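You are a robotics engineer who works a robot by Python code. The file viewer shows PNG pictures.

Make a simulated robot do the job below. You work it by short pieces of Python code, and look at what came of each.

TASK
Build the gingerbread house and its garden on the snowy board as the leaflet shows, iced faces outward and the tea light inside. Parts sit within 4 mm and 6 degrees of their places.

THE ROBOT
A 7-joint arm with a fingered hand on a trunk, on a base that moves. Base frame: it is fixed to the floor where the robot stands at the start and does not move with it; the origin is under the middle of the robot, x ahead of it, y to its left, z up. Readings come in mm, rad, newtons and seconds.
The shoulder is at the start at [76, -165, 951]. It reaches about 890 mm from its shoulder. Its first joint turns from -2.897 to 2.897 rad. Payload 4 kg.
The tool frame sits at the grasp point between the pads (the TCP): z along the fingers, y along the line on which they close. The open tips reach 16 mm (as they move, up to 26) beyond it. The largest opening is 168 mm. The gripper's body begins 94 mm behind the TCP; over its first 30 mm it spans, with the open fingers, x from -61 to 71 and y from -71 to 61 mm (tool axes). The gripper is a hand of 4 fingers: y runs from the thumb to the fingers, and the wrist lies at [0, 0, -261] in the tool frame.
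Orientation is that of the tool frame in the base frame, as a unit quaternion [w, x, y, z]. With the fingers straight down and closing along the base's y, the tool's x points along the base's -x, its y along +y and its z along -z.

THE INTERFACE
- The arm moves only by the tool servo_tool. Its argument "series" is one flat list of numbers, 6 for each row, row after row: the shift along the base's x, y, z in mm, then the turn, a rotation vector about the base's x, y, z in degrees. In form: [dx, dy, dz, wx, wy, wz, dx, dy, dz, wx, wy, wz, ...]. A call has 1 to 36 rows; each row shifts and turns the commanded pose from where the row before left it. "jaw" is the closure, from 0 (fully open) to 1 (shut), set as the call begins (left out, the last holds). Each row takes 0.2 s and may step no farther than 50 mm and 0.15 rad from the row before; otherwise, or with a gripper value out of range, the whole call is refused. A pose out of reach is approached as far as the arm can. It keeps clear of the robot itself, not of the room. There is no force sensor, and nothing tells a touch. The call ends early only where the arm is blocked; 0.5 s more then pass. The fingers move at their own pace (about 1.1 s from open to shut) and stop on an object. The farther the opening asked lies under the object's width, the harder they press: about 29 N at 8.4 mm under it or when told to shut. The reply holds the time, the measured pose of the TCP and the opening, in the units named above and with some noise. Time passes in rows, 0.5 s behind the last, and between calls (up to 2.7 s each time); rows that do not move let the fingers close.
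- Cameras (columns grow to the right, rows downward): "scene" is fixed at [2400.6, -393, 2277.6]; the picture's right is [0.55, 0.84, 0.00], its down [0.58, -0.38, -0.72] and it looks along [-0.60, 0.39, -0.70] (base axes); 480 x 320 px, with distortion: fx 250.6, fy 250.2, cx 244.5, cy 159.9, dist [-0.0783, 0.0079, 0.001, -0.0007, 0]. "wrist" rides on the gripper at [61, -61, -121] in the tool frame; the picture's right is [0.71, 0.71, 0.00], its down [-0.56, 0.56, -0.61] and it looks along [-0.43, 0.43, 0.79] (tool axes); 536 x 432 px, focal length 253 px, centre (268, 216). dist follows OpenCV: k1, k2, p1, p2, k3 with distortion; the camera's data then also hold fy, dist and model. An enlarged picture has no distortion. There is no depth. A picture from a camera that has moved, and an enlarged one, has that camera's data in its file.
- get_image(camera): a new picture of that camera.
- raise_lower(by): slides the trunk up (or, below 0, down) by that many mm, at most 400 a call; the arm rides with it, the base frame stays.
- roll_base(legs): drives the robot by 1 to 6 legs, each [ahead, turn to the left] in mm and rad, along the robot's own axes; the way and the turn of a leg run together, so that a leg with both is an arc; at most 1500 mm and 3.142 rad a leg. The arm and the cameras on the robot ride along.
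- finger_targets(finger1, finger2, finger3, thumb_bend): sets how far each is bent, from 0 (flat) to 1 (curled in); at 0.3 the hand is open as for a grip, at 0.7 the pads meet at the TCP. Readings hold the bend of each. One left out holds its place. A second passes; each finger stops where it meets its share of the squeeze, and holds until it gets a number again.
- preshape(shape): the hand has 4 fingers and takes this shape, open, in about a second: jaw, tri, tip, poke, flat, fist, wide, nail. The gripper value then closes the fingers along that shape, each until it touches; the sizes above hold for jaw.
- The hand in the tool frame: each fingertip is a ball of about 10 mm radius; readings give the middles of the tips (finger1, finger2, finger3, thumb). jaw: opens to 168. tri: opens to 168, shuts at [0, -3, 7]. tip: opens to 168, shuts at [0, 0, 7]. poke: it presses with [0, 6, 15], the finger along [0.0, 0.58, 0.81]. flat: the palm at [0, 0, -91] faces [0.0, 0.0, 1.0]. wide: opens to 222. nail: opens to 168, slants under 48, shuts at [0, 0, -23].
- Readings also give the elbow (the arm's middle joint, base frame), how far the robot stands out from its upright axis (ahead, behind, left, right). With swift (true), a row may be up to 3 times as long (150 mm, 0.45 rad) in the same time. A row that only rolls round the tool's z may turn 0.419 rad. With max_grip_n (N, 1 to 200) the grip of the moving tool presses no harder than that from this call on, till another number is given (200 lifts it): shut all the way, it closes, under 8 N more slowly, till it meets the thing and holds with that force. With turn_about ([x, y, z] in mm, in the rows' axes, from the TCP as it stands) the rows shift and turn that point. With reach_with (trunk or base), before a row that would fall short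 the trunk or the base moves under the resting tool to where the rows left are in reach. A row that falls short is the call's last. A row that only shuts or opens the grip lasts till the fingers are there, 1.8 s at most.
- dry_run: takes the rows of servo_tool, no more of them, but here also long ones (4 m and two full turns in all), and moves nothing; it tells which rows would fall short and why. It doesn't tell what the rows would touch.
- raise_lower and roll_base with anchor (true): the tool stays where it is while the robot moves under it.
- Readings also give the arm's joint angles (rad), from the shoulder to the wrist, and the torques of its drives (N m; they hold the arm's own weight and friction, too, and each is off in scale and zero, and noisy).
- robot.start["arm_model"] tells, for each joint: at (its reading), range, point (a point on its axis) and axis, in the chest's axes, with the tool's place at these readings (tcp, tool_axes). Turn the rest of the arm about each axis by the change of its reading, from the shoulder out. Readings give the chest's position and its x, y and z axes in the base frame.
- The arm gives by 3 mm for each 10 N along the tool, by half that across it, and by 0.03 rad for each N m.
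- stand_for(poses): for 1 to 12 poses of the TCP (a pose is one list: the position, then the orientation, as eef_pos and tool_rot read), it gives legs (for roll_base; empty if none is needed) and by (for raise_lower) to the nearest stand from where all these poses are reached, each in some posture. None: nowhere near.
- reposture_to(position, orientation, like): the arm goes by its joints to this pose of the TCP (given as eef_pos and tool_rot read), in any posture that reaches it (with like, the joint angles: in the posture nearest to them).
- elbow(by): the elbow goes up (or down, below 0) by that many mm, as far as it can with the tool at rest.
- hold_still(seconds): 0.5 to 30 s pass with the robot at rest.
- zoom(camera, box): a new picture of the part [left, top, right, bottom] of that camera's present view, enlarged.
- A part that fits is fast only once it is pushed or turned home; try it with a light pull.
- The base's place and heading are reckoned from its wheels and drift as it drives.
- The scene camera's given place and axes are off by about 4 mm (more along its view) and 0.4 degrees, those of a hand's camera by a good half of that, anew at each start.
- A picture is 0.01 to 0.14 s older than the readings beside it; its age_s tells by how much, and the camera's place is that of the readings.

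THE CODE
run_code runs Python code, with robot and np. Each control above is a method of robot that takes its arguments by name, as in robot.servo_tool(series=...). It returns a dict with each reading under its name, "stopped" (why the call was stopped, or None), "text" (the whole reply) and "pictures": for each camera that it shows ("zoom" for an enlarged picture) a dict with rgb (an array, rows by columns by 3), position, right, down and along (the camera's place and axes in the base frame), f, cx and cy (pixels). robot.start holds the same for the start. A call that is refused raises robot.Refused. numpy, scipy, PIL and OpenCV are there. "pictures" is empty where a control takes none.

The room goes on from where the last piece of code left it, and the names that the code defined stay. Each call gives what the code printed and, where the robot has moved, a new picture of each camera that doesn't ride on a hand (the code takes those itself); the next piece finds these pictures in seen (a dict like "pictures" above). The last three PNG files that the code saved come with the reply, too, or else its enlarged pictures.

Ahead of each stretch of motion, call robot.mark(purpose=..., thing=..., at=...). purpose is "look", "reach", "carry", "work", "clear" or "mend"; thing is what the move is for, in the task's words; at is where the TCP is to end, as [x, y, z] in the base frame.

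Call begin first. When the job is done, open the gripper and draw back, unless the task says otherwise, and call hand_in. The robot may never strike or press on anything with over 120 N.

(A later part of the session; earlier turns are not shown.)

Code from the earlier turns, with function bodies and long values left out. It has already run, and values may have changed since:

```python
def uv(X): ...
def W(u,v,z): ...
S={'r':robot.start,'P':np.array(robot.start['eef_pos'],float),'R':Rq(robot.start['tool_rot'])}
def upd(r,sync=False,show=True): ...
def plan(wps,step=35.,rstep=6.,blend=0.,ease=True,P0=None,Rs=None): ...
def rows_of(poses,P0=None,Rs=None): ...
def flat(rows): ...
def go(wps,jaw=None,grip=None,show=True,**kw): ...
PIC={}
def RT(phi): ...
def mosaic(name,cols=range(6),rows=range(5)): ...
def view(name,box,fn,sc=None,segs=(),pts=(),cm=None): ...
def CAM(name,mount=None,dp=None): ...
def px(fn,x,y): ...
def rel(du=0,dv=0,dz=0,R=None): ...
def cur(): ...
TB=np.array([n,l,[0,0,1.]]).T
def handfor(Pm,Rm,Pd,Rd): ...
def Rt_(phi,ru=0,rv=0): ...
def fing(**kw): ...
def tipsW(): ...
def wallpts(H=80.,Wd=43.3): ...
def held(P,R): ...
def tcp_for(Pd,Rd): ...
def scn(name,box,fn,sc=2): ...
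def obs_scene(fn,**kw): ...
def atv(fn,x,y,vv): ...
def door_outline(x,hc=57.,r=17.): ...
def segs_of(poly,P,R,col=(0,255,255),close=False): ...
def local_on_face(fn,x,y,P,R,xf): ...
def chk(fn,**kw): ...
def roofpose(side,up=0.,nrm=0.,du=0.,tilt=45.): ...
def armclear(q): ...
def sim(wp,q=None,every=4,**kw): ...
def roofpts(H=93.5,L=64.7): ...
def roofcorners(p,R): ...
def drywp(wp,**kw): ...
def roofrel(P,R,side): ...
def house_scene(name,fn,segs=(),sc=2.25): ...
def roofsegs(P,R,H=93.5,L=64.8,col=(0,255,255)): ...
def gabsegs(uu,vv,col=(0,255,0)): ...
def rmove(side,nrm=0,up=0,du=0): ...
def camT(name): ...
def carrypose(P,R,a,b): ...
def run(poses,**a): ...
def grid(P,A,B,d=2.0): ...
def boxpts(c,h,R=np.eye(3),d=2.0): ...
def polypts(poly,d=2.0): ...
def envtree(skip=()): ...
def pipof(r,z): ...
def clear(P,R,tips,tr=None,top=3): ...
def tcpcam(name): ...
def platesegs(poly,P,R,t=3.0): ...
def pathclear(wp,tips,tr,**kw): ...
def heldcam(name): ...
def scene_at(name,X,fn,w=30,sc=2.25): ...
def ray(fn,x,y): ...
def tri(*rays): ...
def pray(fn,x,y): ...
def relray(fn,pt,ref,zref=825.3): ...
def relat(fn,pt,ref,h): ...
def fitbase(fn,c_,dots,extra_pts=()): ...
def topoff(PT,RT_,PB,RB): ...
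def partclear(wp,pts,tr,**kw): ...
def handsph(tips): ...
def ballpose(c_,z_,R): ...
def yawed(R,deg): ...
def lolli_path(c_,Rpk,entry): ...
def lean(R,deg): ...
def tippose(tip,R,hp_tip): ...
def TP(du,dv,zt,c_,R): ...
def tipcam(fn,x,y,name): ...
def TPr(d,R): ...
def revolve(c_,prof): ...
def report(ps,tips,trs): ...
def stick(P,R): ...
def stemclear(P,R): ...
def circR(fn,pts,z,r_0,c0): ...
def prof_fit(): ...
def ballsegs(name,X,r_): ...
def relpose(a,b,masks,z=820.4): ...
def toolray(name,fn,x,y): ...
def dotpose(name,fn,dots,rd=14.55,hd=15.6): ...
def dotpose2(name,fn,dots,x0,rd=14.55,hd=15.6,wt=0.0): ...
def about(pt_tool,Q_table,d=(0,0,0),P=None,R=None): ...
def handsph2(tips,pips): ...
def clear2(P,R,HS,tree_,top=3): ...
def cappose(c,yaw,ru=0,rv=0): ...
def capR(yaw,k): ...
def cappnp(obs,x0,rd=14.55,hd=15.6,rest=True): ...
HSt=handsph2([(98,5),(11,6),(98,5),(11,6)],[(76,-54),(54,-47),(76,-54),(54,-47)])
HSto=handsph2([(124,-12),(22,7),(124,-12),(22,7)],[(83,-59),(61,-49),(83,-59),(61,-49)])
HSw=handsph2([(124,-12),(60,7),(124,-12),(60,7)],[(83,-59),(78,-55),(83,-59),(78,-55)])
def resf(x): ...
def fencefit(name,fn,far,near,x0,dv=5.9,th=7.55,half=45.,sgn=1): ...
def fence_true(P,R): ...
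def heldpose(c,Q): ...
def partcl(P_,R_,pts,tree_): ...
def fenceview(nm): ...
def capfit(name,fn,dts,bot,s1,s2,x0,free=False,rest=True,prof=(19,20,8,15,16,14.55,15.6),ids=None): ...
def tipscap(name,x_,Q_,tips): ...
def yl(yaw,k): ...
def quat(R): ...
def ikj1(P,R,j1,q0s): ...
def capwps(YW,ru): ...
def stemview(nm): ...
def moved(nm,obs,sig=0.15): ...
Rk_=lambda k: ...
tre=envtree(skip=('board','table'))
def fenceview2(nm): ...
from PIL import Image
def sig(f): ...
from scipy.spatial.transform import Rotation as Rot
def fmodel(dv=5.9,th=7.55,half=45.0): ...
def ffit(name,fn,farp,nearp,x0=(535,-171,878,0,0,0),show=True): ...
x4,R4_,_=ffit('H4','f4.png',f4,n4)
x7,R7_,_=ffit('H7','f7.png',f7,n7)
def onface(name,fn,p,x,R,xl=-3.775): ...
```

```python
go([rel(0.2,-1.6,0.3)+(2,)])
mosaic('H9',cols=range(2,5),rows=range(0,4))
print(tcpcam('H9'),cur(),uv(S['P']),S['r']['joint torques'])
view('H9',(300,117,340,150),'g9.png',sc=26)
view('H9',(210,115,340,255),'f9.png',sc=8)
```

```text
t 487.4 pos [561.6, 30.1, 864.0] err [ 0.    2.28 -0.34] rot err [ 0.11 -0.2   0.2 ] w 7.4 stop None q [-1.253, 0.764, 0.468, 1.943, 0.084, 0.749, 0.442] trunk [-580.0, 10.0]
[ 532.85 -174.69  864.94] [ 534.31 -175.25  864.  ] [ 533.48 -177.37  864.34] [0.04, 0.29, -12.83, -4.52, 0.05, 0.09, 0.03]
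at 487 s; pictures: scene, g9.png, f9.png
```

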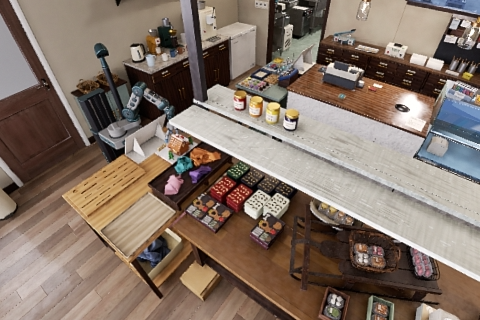

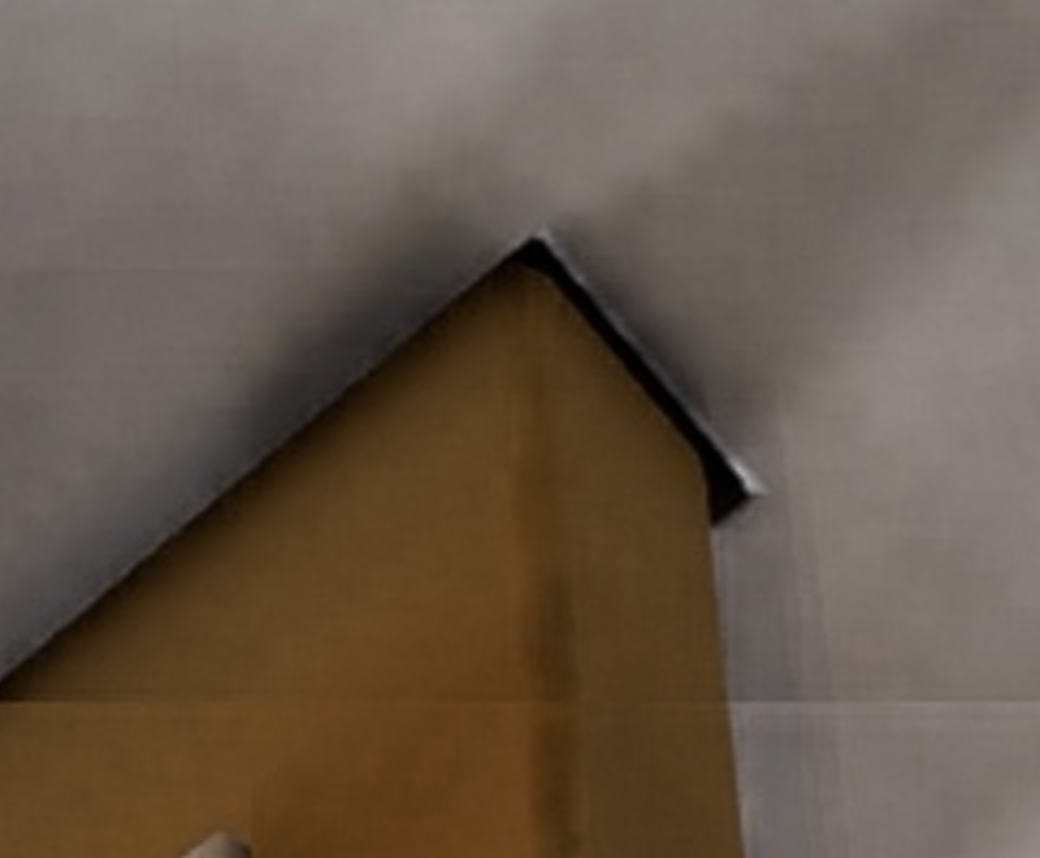

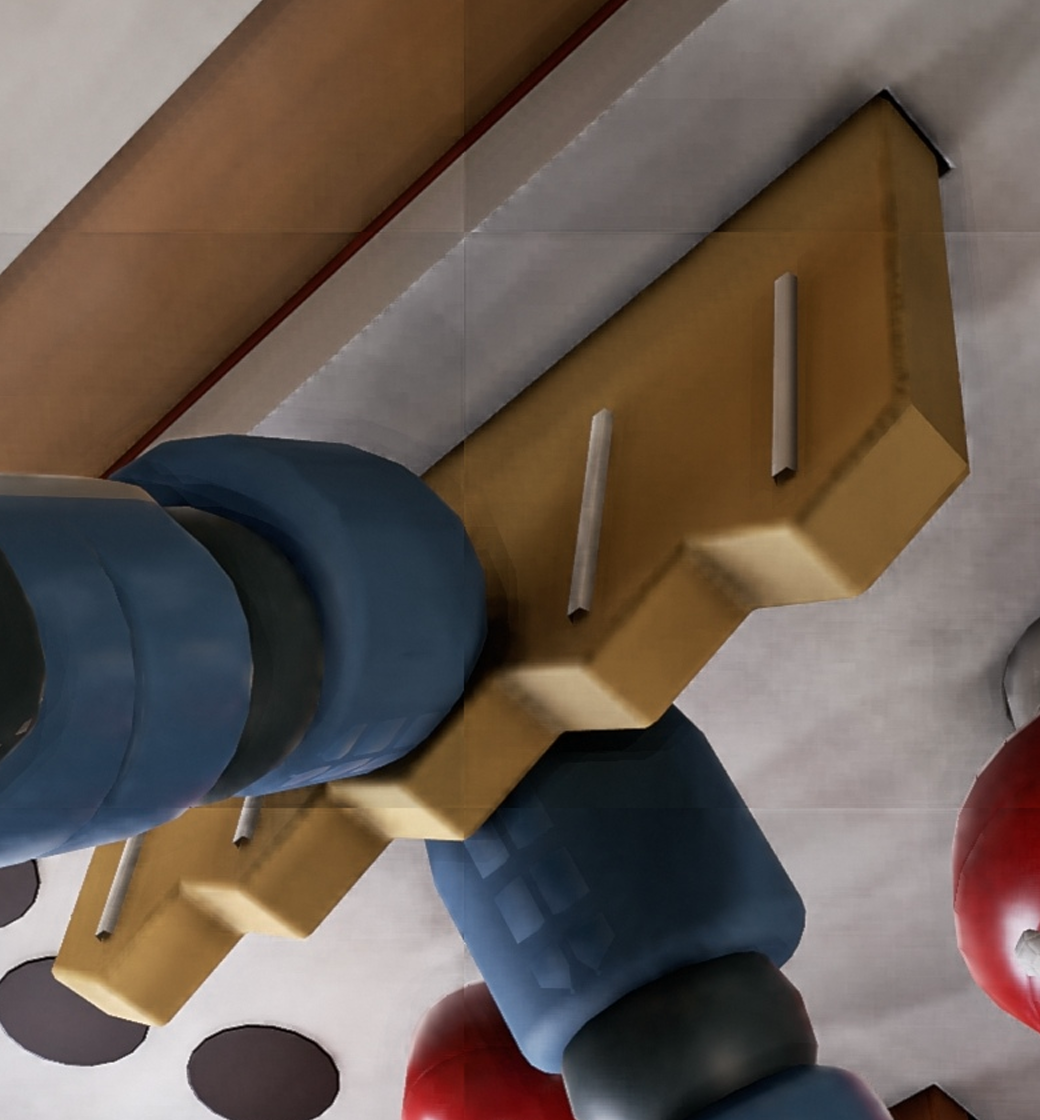

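```python
robot.mark(purpose="carry", thing="fence", at=[float(x) for x in W(533.5,-174.5,853.0)])
go([rel(0.1,-0.3,-4.0)+(2,)])
mosaic('Ha',cols=range(2,5),rows=range(0,4))
print(tcpcam('Ha'),cur(),uv(S['P']),S['r']['joint torques'])
view('Ha',(300,117,340,150),'ga.png',sc=26)
view('Ha',(210,115,340,255),'fa.png',sc=8)
```

```text
t 488.6 pos [561.3, 30.1, 862.0] err [-0.5   2.52  1.66] rot err [ 0.21 -0.27  0.05] w 7.4 stop None q [-1.251, 0.764, 0.475, 1.944, 0.082, 0.74, 0.443] trunk [-580.0, 10.0]
[ 534.22 -174.83  860.77] [ 534.03 -175.14  862.  ] [ 533.58 -177.67  860.34] [0.01, 0.2, -12.14, -4.32, 0.33, 0.18, 0.06]
at 489 s; pictures: scene, ga.png, fa.png
```

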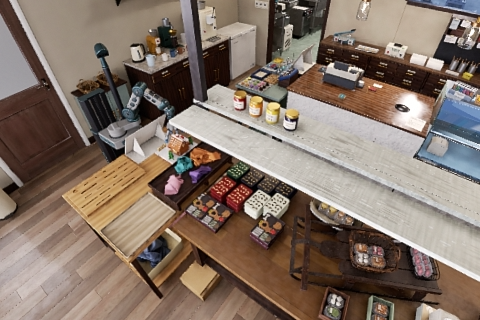

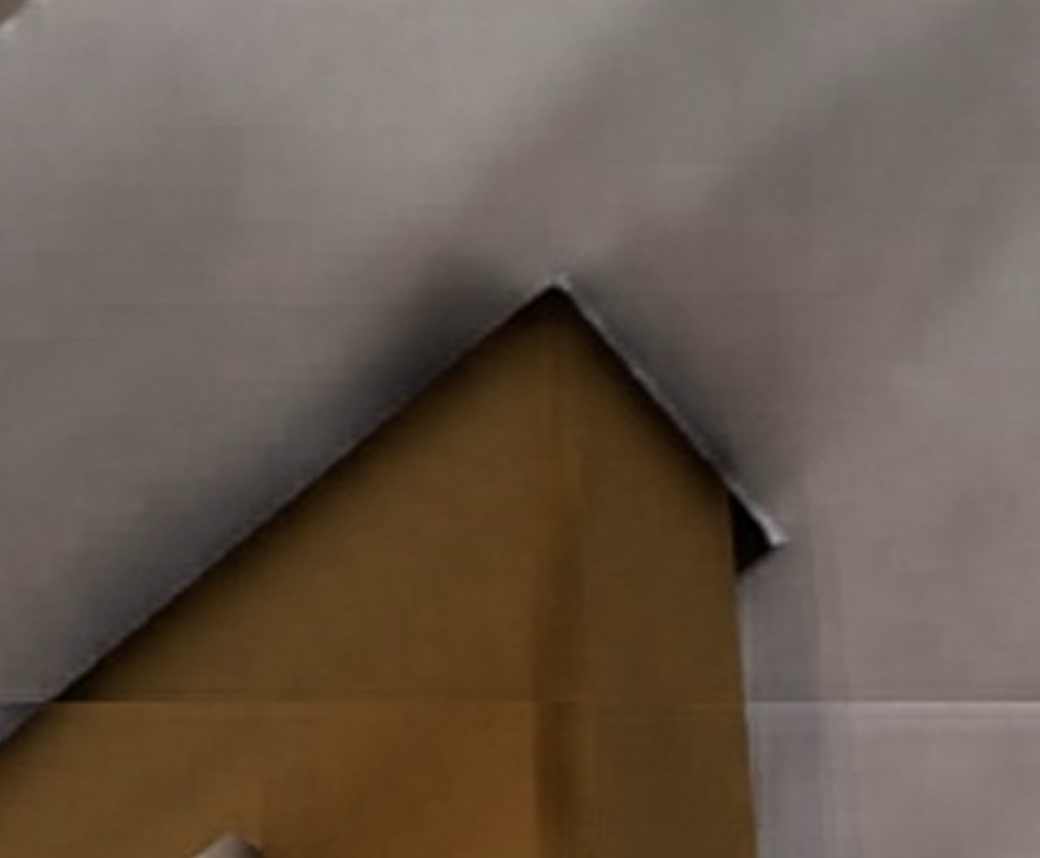

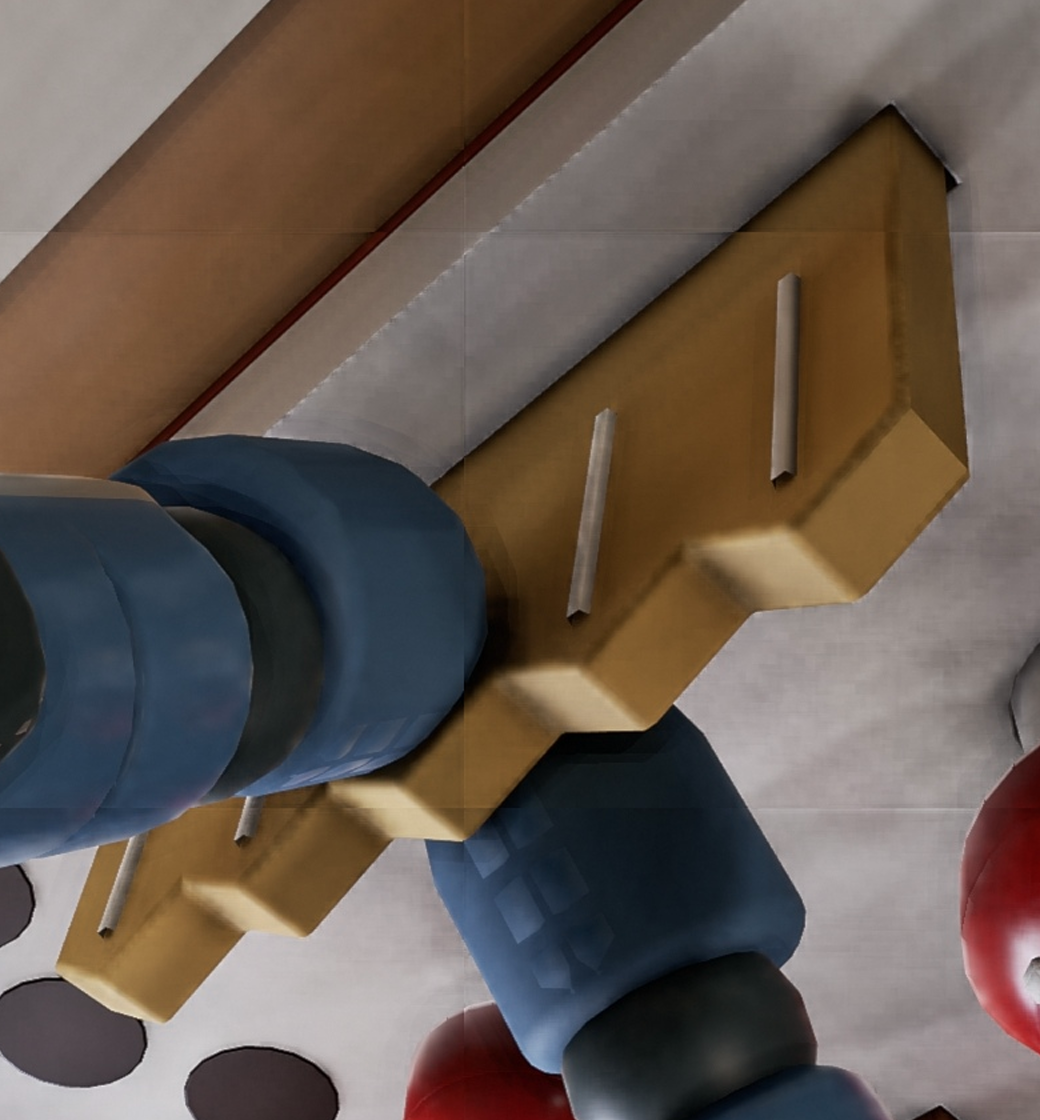

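```python
fa=dict(zip(range(10),[(969,475),(860,599),(752,611),(649,731),(559,735),(465,839),(390,841),(305,935),(245,933),(165,1021)]))
na={0:(911,408),1:(791,528),3:(580,665),5:(394,781),7:(240,884),9:(105,973)}
xa,Ra_,_=ffit('Ha','fa.png',fa,na)
print('in hand change vs H4', Rot.from_matrix((np.linalg.inv(PIC['Ha']['Rt'])@TB@Ra_)@(np.linalg.inv(PIC['H4']['Rt'])@TB@R4_).T).as_rotvec(degrees=True).round(2))
print(onface('Ha','fa.png',(890,106),xa,Ra_), onface('Ha','fa.png',(790,272),xa,Ra_), onface('Ha','fa.png',(432,484),xa,Ra_))
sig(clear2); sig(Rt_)
Rn=np.linalg.inv(TB)@S['R']; print(Rn.round(3))
for ang in (0,-2.5,-4,-5.5):
    Rr=TB@Rot.from_rotvec([ang,0,0],degrees=True).as_matrix()@Rn
    print(ang, clear2(np.array([534.0,-172.0,853.5]),Rr,HSt,tre,4))
```

```text
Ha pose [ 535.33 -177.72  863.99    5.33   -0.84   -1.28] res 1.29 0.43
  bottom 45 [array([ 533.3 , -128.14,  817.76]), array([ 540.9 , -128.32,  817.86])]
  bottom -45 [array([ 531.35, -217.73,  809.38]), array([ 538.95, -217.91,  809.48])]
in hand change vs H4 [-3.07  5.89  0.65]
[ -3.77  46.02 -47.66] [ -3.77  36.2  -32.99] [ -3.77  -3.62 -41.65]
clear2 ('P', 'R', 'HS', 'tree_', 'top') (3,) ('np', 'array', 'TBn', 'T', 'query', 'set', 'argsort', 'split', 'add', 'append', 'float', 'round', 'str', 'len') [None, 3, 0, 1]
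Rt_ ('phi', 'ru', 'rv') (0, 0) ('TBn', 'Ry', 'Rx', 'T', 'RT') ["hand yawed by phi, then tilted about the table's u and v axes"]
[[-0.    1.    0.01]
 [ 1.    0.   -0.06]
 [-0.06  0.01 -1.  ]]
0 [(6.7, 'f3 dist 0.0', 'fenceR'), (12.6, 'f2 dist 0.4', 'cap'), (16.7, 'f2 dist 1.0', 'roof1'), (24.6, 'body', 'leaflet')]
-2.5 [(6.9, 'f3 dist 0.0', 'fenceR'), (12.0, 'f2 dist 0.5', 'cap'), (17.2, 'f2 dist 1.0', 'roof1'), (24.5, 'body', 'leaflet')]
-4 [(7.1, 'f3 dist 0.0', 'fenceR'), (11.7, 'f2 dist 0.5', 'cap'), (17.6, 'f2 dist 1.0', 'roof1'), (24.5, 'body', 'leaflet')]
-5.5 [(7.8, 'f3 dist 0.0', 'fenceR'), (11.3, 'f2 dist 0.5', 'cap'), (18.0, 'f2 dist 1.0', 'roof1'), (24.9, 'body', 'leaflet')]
at 489 s; pictures: none, as the robot has not moved
```

```python
Rn=np.linalg.inv(TB)@S['R']
Rr=TB@Rot.from_rotvec([-4.8,0,0],degrees=True).as_matrix()@Rn
p=rel(0.2,3.3,-6.3,Rr)
print(p[0], uv(p[0]))
go([p+(2,)])
mosaic('Hb',cols=range(2,5),rows=range(0,4))
print(tcpcam('Hb'),cur(),uv(S['P']),S['r']['joint torques'])
view('Hb',(210,115,340,255),'fb.png',sc=8)
```

```text
[560.79  30.72 854.04] [ 533.78 -174.37  854.04]
t 490.0 pos [560.1, 32.4, 855.8] err [-0.69  1.68  1.76] rot err [0.25 0.06 0.05] w 7.4 stop None q [-1.258, 0.702, 0.534, 1.881, 0.178, 0.787, 0.445] trunk [-580.0, 10.0]
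[ 533.6  -173.09  854.36] [ 533.74 -172.56  855.8 ] [ 533.78 -174.37  854.04] [0.24, 0.6, -12.4, -4.12, 0.7, 0.44, 0.02]
at 490 s; pictures: scene, fb.png
```

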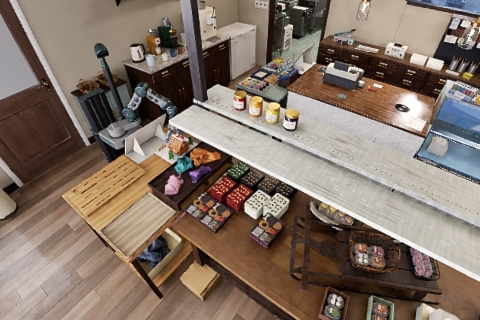

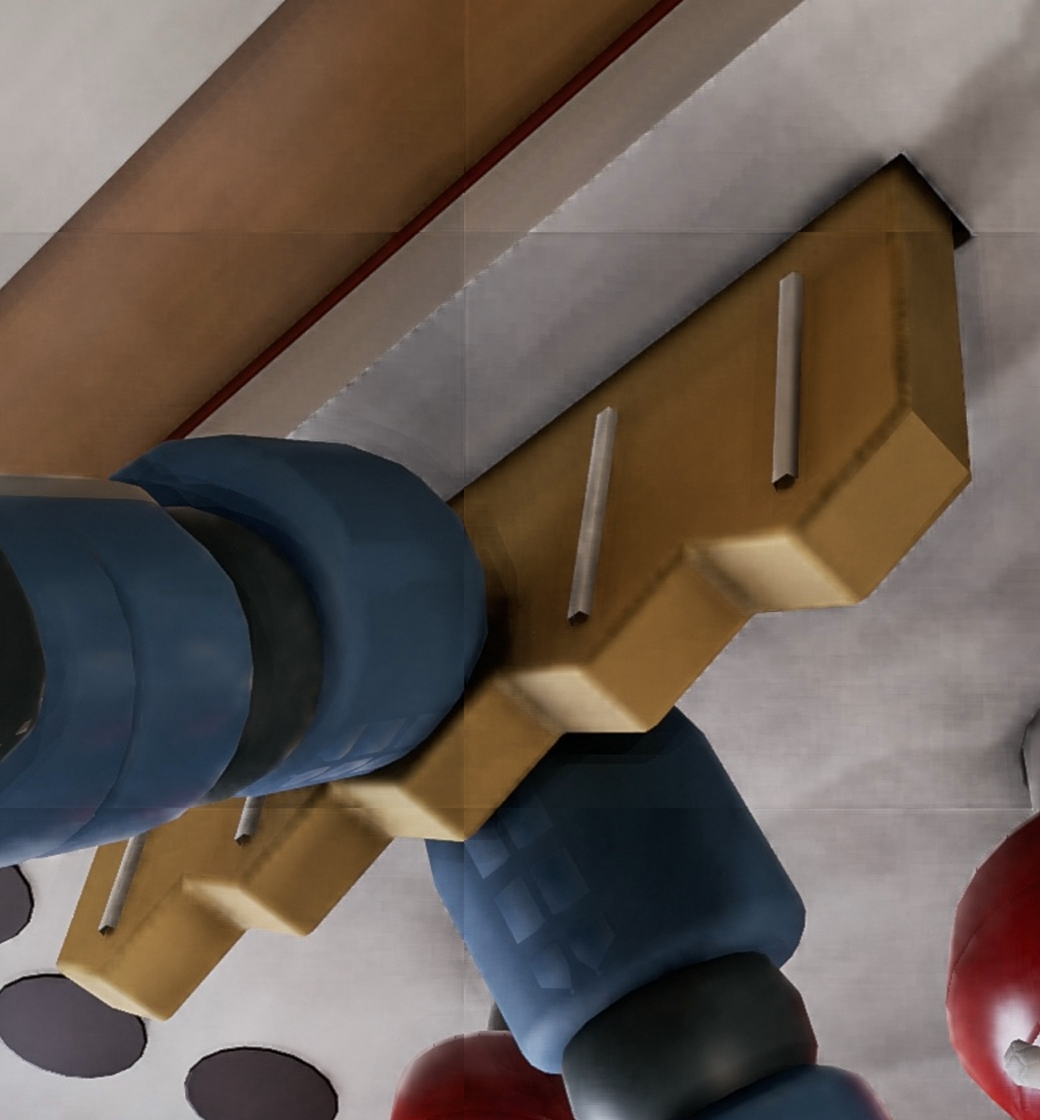

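```python
fb=dict(zip(range(10),[(971,479),(861,602),(752,613),(649,732),(560,736),(465,840),(390,840),(305,934),(245,931),(165,1019)]))
nb={0:(912,410),1:(792,532),3:(580,666),5:(394,781),7:(240,884),9:(106,972)}
xb,Rb_,_=ffit('Hb','fb.png',fb,nb)
print(onface('Hb','fb.png',(900,156),xb,Rb_), onface('Hb','fb.png',(792,272),xb,Rb_), onface('Hb','fb.png',(447,501),xb,Rb_), onface('Hb','fb.png',(607,408),xb,Rb_))
print(list(PIC.keys())[-30:])
for k in list(PIC.keys())[-26:]:
    print(k, uv(PIC[k]['eef']), uv(PIC[k]['Pc']))
```

```text
Hb pose [ 534.88 -176.03  858.28    0.96   -0.64   -1.52] res 1.42 0.42
  bottom 45 [array([ 532.85, -130.11,  808.41]), array([ 540.45, -130.31,  808.49])]
  bottom -45 [array([ 530.48, -220.07,  806.89]), array([ 538.07, -220.27,  806.97])]
[ -3.77  46.25 -38.66] [ -3.78  36.19 -32.97] [ -3.77  -0.98 -36.33] [ -3.77  17.71 -32.53]
['F4', 'F5', 'F6', 'F7', 'F8', 'G0', 'G1', 'G2', 'G3', 'G4', 'G5', 'G6', 'G7', 'G8', 'G9', 'Ga', 'Gb', 'Gc', 'H0', 'H1', 'H2', 'H3', 'H4', 'H5', 'H6', 'H7', 'H8', 'H9', 'Ha', 'Hb']
F8 [ 534.19 -334.05  853.1 ] [ 533.07 -335.83  854.21]
G0 [ 379.12 -841.55  877.2 ] [ 378.67 -843.92  877.3 ]
G1 [ 379.5  -844.17  840.4 ] [ 378.17 -845.42  839.6 ]
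G2 [ 379.46 -844.26  840.4 ] [ 378.17 -845.42  839.6 ]
G3 [ 378.33 -844.68  848.3 ] [ 378.17 -845.42  848.6 ]
G4 [ 381.44 -844.7   881.  ] [ 380.17 -845.42  880.6 ]
G5 [ 589.1  -139.68  913.  ] [ 589.38 -142.3   914.32]
G6 [ 592.44 -143.23  867.2 ] [ 591.66 -146.13  866.83]
G7 [ 591.04 -145.15  864.7 ] [ 590.26 -146.23  863.83]
G8 [ 591.29 -143.96  863.1 ] [ 590.26 -145.23  863.83]
G9 [ 591.07 -143.98  861.3 ] [ 590.26 -144.83  860.23]
Ga [ 590.1  -143.72  854.1 ] [ 590.26 -144.63  854.23]
Gb [ 590.14 -143.62  853.6 ] [ 590.26 -144.63  854.23]
Gc [ 588.29 -143.12  924.2 ] [ 587.07 -144.58  924.23]
H0 [ 414.28 -670.4   875.9 ] [ 412.86 -672.12  875.28]
H1 [ 411.05 -664.64  855.  ] [ 412.46 -665.88  855.4 ]
H2 [ 413.25 -682.98  885.9 ] [ 413.68 -683.87  885.4 ]
H3 [ 535.22 -172.06  880.7 ] [ 533.58 -172.06  878.74]
H4 [ 533.97 -171.15  875.1 ] [ 532.48 -172.86  873.54]
H5 [ 532.19 -171.31  868.7 ] [ 532.98 -172.97  867.54]
H6 [ 532.19 -171.31  868.7 ] [ 532.98 -172.97  867.54]
H7 [ 534.77 -173.5   864.6 ] [ 533.28 -173.27  861.54]
H8 [ 534.51 -173.61  864.8 ] [ 533.28 -175.77  864.04]
H9 [ 534.31 -175.25  864.  ] [ 533.48 -177.37  864.34]
Ha [ 534.03 -175.14  862.  ] [ 533.58 -177.67  860.34]
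Hb [ 533.74 -172.56  855.8 ] [ 533.78 -174.37  854.04]
at 490 s; pictures: none, as the robot has not moved
```

```python
view('F8',(210,115,340,255),'f8r.png',sc=8)
print(TB.T@PIC['F8']['Rt'])
```

```text
[[ 0.    1.    0.  ]
 [ 0.99 -0.    0.12]
 [ 0.12  0.   -0.99]]
at 490 s; pictures: f8r.png
```

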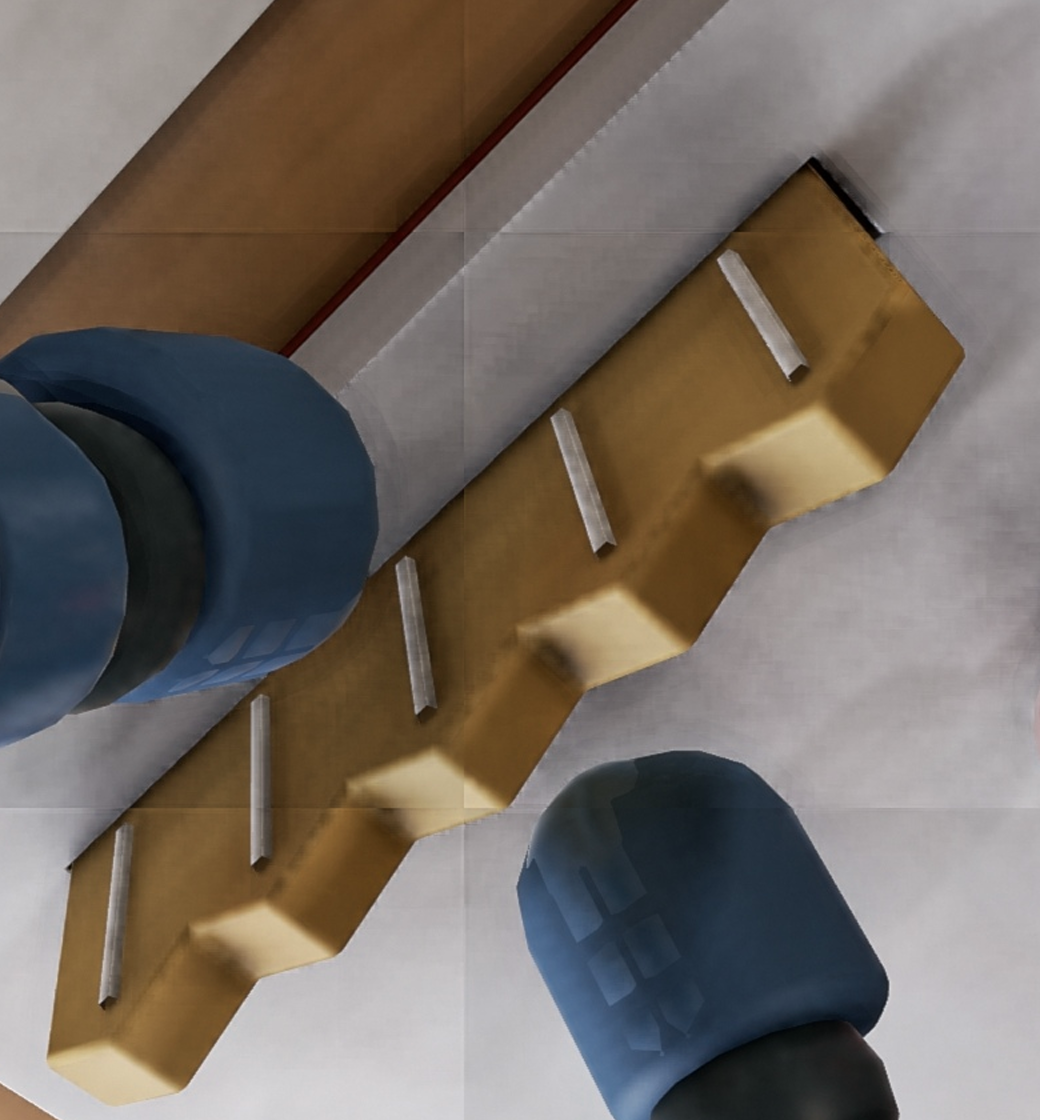

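```python
Rn=np.linalg.inv(TB)@S['R']
Rr=TB@Rot.from_rotvec([-1.2,0,0],degrees=True).as_matrix()@Rn
go([rel(0.2,1.0,-3.4,Rr)+(2,)])
mosaic('Hc',cols=range(2,5),rows=range(0,4))
print(tcpcam('Hc'),cur(),uv(S['P']),S['r']['joint torques'])
view('Hc',(210,115,340,255),'fc.png',sc=8)
```

```text
t 490.8 pos [560.2, 32.9, 854.1] err [-0.41  1.17  3.46] rot err [ 0.02  0.15 -0.1 ] w 7.5 stop None q [-1.258, 0.679, 0.559, 1.855, 0.206, 0.805, 0.445] trunk [-580.0, 10.0]
[ 534.91 -171.45  852.29] [ 534.02 -172.13  854.1 ] [ 533.98 -173.37  850.64] [0.67, 0.01, -11.67, -3.68, 0.31, 0.28, 0.03]
at 491 s; pictures: scene, fc.png
```

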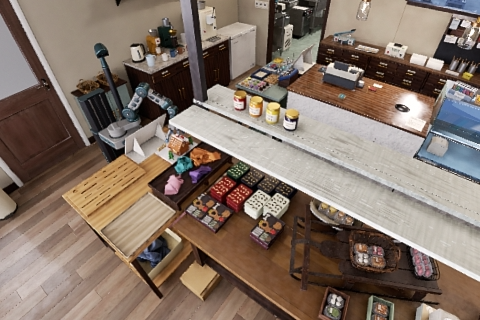

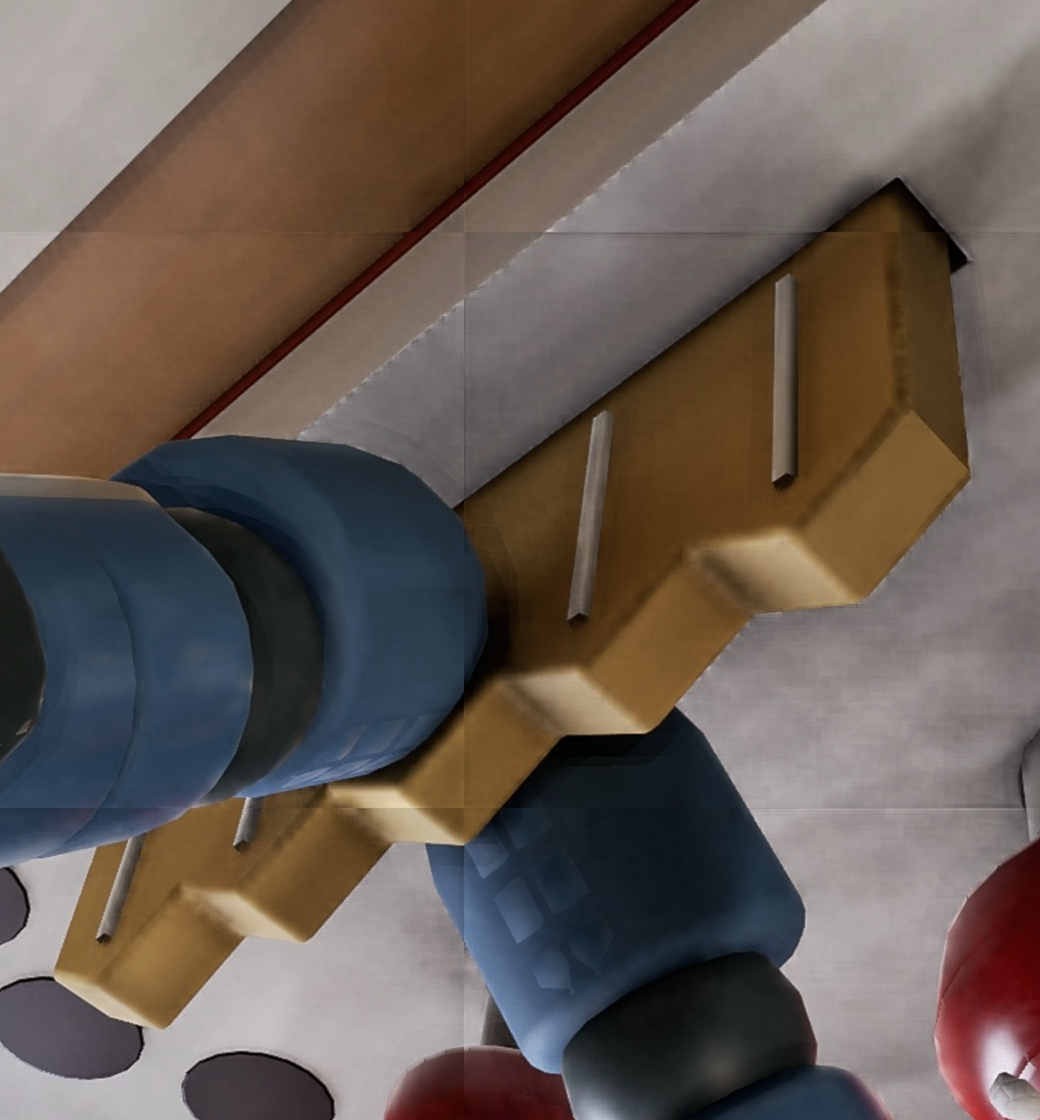

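```python
print({k:v for k,v in S['r'].items() if k not in ('pictures','text')})
print(tipsW())
Rn=np.linalg.inv(TB)@S['R']
print(clear2(np.array([534.0,-172.0,852.0]),S['R'],HSto,tre,5))
Rv=RT(-90)
print((TB.T@Rv).round(3))
for P_,R_ in (((534,-172,870),S['R']),((535,-172,885),S['R']),((541,-171,912),S['R']),((541,-171,912),Rv),((560,-172,975),Rv),((580,-160,1010),Rv),((600,-150,1040),Rv)):
    print(P_,clear2(np.array(P_,float),R_,HSto,tre,3))
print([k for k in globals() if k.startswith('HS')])
```

```text
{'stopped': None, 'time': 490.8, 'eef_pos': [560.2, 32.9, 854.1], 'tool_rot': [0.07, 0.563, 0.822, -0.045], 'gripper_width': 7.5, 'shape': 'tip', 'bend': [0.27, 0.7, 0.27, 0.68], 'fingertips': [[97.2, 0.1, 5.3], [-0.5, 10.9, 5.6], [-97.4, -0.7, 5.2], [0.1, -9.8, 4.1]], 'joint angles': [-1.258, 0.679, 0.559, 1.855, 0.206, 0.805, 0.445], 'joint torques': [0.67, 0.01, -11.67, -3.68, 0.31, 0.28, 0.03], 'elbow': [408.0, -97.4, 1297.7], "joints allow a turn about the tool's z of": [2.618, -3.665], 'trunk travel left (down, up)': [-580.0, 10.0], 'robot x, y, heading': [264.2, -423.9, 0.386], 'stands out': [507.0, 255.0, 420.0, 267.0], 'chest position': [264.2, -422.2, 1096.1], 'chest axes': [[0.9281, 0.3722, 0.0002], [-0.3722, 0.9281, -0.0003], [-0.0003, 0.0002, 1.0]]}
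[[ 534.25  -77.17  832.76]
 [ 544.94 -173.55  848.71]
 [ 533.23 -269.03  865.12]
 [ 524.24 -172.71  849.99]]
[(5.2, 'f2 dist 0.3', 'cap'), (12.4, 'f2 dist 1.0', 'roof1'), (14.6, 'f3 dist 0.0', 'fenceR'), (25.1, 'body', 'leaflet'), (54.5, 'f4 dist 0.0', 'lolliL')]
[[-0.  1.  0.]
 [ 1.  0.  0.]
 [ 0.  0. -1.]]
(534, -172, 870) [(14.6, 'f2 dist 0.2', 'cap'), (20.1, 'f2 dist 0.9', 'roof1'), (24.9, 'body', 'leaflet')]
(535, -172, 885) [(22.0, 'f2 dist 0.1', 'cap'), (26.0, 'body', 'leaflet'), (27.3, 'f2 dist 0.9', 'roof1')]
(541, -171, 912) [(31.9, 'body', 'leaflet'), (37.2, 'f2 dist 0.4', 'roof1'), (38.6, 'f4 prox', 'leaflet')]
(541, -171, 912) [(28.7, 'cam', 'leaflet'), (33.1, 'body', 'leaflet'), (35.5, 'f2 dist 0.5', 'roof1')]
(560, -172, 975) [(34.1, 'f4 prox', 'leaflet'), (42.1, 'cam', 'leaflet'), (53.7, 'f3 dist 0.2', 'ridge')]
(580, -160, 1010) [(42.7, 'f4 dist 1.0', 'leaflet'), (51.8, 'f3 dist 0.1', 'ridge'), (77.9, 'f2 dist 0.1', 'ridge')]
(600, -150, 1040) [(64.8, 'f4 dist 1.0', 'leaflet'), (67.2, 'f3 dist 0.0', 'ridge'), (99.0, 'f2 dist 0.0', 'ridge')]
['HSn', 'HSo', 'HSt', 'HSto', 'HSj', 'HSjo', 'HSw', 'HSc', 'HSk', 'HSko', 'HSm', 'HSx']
at 491 s; pictures: none, as the robot has not moved
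```

```python
print(type(HSw), np.array(HSw[0]).shape if isinstance(HSw,(tuple,list)) else None)
try:
    pts=np.array(HSw[0]); print(pts.min(0),pts.max(0))
except Exception as e: print(e)
for P_ in ((560,-172,975),(575,-150,1020),(585,-130,1060),(590,-110,1100),(590,-90,1120)):
    print(P_,clear2(np.array(P_,float),Rv,HSw,tre,4))
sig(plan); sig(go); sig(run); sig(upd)
print(type(tre), len(tre), [type(t) for t in tre] if isinstance(tre,(tuple,list)) else None)
try:
    labs=np.array(tre[1]); P3=tre[0].data
    for lb in sorted(set(labs)): 
        m=labs==lb; print(lb,P3[m].min(0).round(0),P3[m].max(0).round(0))
except Exception as e: print(e)
```

```text
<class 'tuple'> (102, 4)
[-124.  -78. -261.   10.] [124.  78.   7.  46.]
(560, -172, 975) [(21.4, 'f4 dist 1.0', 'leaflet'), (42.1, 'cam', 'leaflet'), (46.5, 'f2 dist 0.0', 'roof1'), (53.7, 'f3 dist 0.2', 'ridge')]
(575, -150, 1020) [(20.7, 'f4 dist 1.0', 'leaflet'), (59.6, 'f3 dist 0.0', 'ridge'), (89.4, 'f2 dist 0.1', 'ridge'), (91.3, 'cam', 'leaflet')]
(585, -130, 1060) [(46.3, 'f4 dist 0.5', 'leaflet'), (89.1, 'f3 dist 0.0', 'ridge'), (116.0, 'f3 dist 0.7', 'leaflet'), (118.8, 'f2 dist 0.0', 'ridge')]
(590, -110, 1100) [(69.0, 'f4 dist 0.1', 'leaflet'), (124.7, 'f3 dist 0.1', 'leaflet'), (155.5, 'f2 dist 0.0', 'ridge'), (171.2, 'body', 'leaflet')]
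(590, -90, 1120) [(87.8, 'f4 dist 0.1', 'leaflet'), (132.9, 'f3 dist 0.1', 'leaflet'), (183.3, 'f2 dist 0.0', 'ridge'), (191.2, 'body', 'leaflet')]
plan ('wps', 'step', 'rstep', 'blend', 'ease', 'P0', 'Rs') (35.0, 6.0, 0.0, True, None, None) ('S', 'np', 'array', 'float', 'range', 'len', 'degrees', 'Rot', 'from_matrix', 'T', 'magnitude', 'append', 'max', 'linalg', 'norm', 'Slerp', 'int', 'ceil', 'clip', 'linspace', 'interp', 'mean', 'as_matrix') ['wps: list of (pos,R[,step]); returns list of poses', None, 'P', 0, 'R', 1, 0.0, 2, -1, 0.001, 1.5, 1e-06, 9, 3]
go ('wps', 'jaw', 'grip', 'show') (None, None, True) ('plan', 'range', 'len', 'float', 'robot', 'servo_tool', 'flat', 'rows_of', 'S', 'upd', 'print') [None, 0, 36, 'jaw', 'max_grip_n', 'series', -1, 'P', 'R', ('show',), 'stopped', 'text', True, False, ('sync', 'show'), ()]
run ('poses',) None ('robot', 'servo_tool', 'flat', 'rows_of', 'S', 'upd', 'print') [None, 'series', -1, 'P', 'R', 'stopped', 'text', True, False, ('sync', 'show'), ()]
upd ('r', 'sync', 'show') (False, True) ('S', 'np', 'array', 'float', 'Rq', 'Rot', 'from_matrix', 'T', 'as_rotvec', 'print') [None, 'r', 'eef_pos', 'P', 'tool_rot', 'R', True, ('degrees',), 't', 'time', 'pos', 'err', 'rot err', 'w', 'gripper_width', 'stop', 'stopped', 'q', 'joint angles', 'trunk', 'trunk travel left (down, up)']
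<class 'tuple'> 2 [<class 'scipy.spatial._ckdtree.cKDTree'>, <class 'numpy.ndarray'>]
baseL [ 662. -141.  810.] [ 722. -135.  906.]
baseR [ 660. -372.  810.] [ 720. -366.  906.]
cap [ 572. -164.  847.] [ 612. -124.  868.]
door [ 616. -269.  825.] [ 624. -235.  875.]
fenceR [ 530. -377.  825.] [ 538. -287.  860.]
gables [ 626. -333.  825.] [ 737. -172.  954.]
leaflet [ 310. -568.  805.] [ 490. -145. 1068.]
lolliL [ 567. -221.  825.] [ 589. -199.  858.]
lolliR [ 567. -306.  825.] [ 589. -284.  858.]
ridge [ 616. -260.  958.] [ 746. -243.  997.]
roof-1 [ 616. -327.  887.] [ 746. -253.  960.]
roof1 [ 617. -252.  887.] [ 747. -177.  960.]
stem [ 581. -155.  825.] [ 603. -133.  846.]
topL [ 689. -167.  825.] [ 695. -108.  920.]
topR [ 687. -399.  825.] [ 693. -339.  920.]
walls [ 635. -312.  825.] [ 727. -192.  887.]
at 491 s; pictures: none, as the robot has not moved
```

```python
robot.mark(purpose="clear", thing="fence", at=[float(x) for x in W(588,-120,1080)])
r=robot.finger_targets(finger2=0.66, thumb_bend=0.645)
upd(r)
print(r['bend'], r['fingertips'])
mosaic('Hd',cols=range(2,5),rows=range(0,4))
view('Hd',(210,115,340,255),'fd.png',sc=8)
z=robot.zoom(camera='scene',box=[100,50,250,190])
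Image.fromarray(np.asarray(z['pictures']['zoom']['rgb']).astype('uint8')).resize((1050,980)).save('sz.png')
```

```text
t 491.9 pos [560.0, 33.6, 852.6] err [-0.61  1.87  1.96] rot err [-0.05  0.07  0.07] w 84.5 stop None q [-1.258, 0.681, 0.56, 1.859, 0.204, 0.801, 0.445] trunk [-580.0, 10.0]
[0.27, 0.66, 0.27, 0.64] [[97.2, 0.1, 5.3], [0.1, 17.2, 6.0], [-97.4, -0.7, 5.2], [-0.3, -21.3, 6.3]]
at 492 s; pictures: scene, fd.png, sz.png
```

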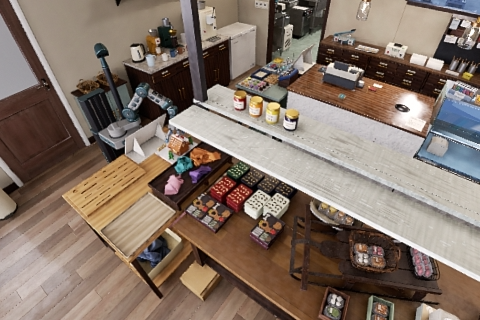

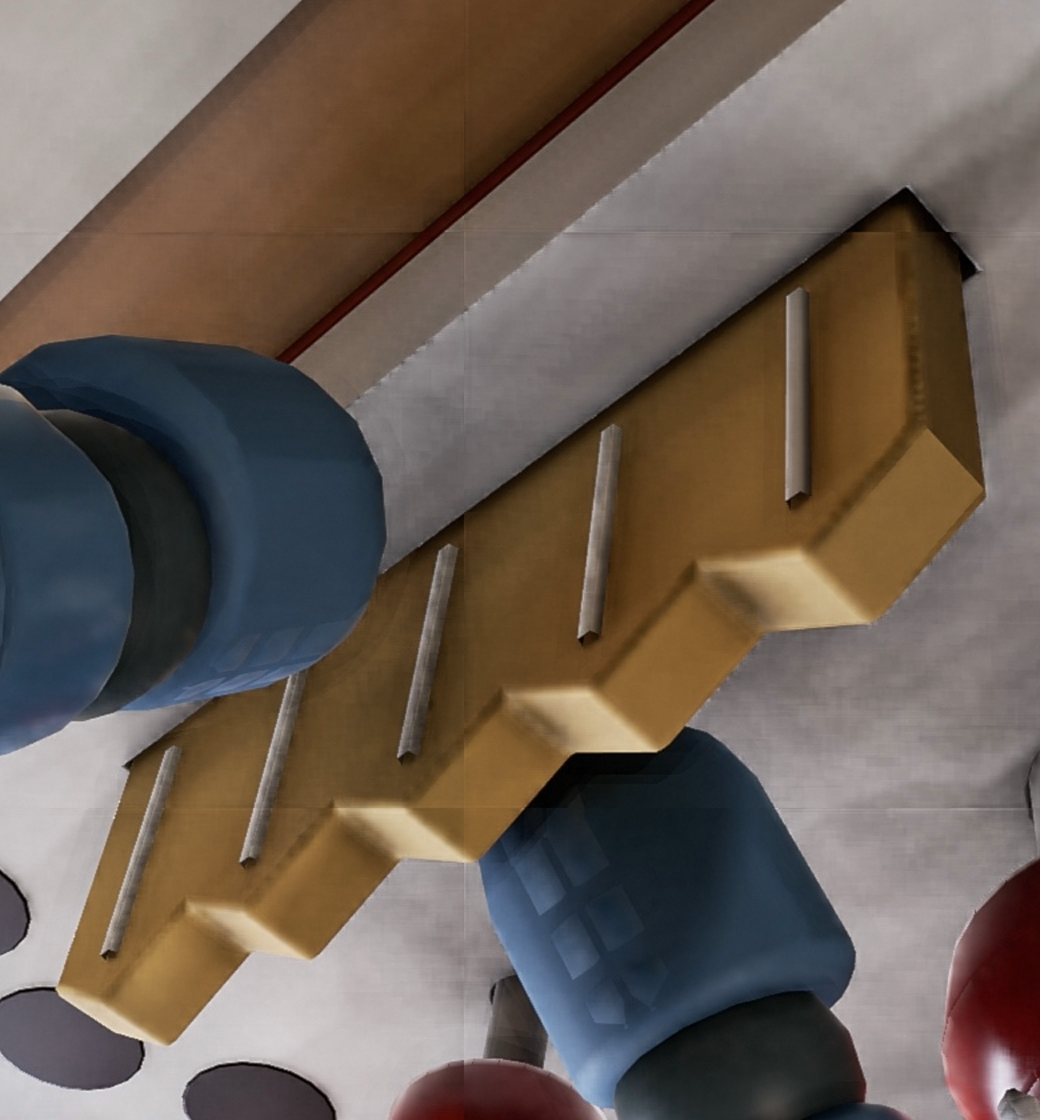

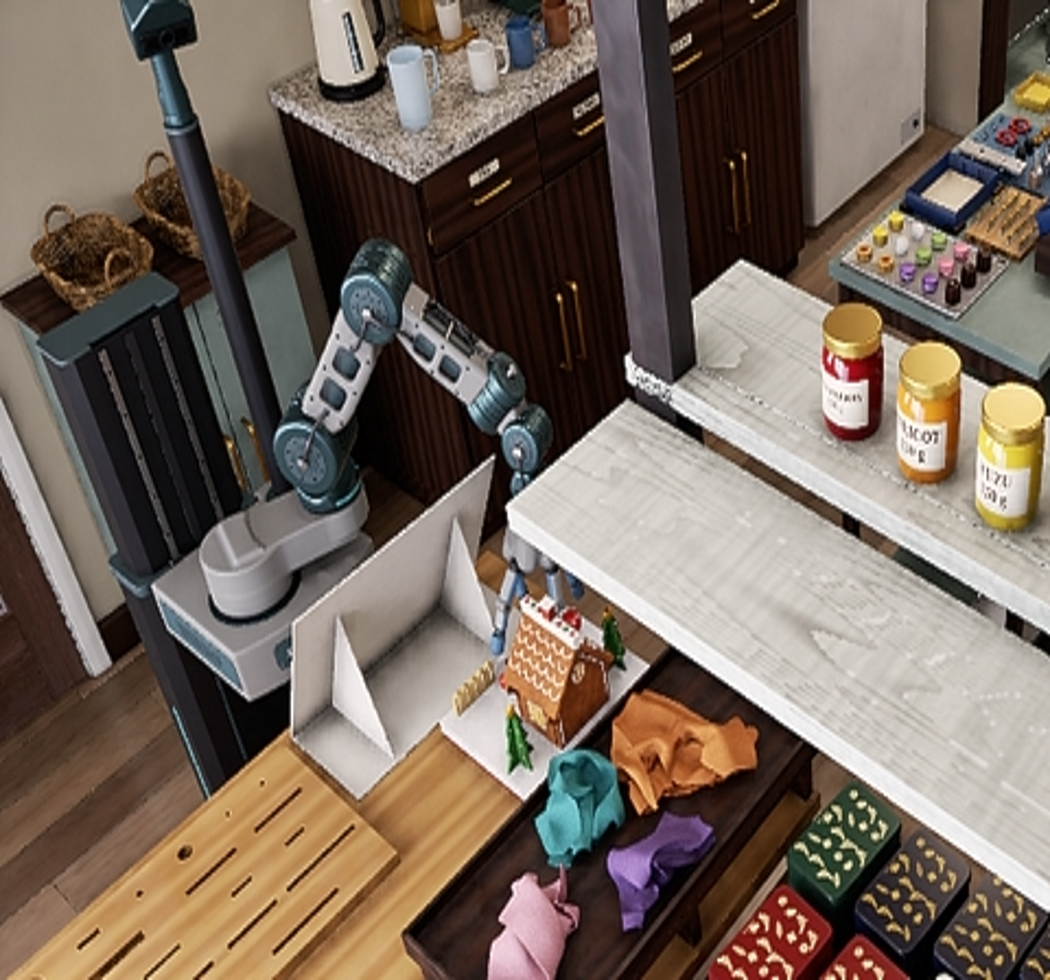

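```python
Rn=np.linalg.inv(TB)@S['R']
Rmid=TB@Rot.from_rotvec([3,0,0],degrees=True).as_matrix()@Rn
w1=[(W(535,-172,885),S['R'],12),(W(543,-171,918),Rmid,25),(W(562,-168,980),Rv,30)]
ps=plan(w1)
print(len(ps), min((clear2(uv(p),R_,HSto,tre,1)[0] for p,R_ in ps[1:])))
w2=[(W(580,-145,1030),Rv,30),(W(588,-115,1085),Rv,30)]
ps2=plan(w2,P0=w1[-1][0],Rs=Rv)
print(len(ps2), min((clear2(uv(p),R_,HSw,tre,1)[0] for p,R_ in ps2)))
d=robot.dry_run(series=flat(rows_of(ps+ps2,S['P'],S['R'])) if rows_of.__code__.co_argcount==3 else flat(rows_of(ps+ps2)))
print(d['text'][:600])
```

```text
8 (12.3, 'f2 dist 0.2', 'cap')
6 (17.4, 'f4 dist 1.0', 'leaflet')
every row is in reach
fingertips at the last pose, as now bent (base frame): [[554.0, 197.0, 1081.0], [605.0, 113.0, 1080.0], [625.0, 17.0, 1081.0], [570.0, 99.0, 1080.0]]
at 492 s; pictures: scene
```

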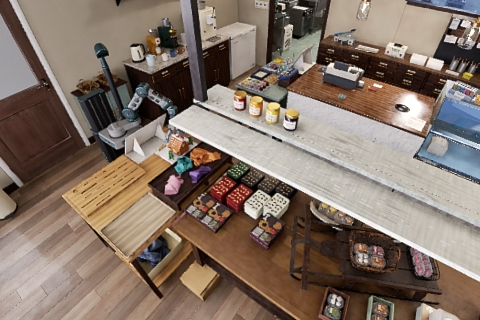

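```python
w1=[(W(535,-172,885),S['R'],12),(W(543,-171,918),Rmid,25),(W(570,-165,990),Rv,30)]
w2=[(W(592,-145,1035),Rv,30),(W(596,-115,1085),Rv,30)]
c1=min((clear2(uv(p),R_,HSto,tre,1)[0] for p,R_ in plan(w1)[1:]))
c2=min((clear2(uv(p),R_,HSw,tre,1)[0] for p,R_ in plan(w2,P0=w1[-1][0],Rs=Rv)))
print(c1,c2)
assert c1[0]>10 and c2[0]>18
robot.mark(purpose="clear", thing="fence", at=[float(x) for x in w2[-1][0]])
go(w1)
go(w2,jaw=0.0)
mosaic('Z0')
view('Z0',(0,0,536,432),'z_all.png',sc=2)
print(S['r']['gripper_width'],cur())
```

```text
(11.6, 'f2 dist 0.2', 'cap') (21.9, 'f4 dist 1.0', 'leaflet')
t 494.2 pos [590.6, 54.6, 990.4] err [-0.37  2.04  0.4 ] rot err [-0.09  0.06  0.37] w 85.0 stop None q [-1.133, 0.679, 0.305, 1.684, 0.002, 1.154, 0.457] trunk [-580.0, 10.0]
t 495.9 pos [596.3, 111.5, 1086.8] err [-0.8   2.93  1.8 ] rot err [-0.09  0.06  0.21] w 167.7 stop None q [-1.065, 0.51, 0.435, 1.164, 0.014, 1.546, 0.548] trunk [-580.0, 10.0]
167.7 [ 596.11 -111.94 1086.8 ]
at 496 s; pictures: scene, z_all.png
```

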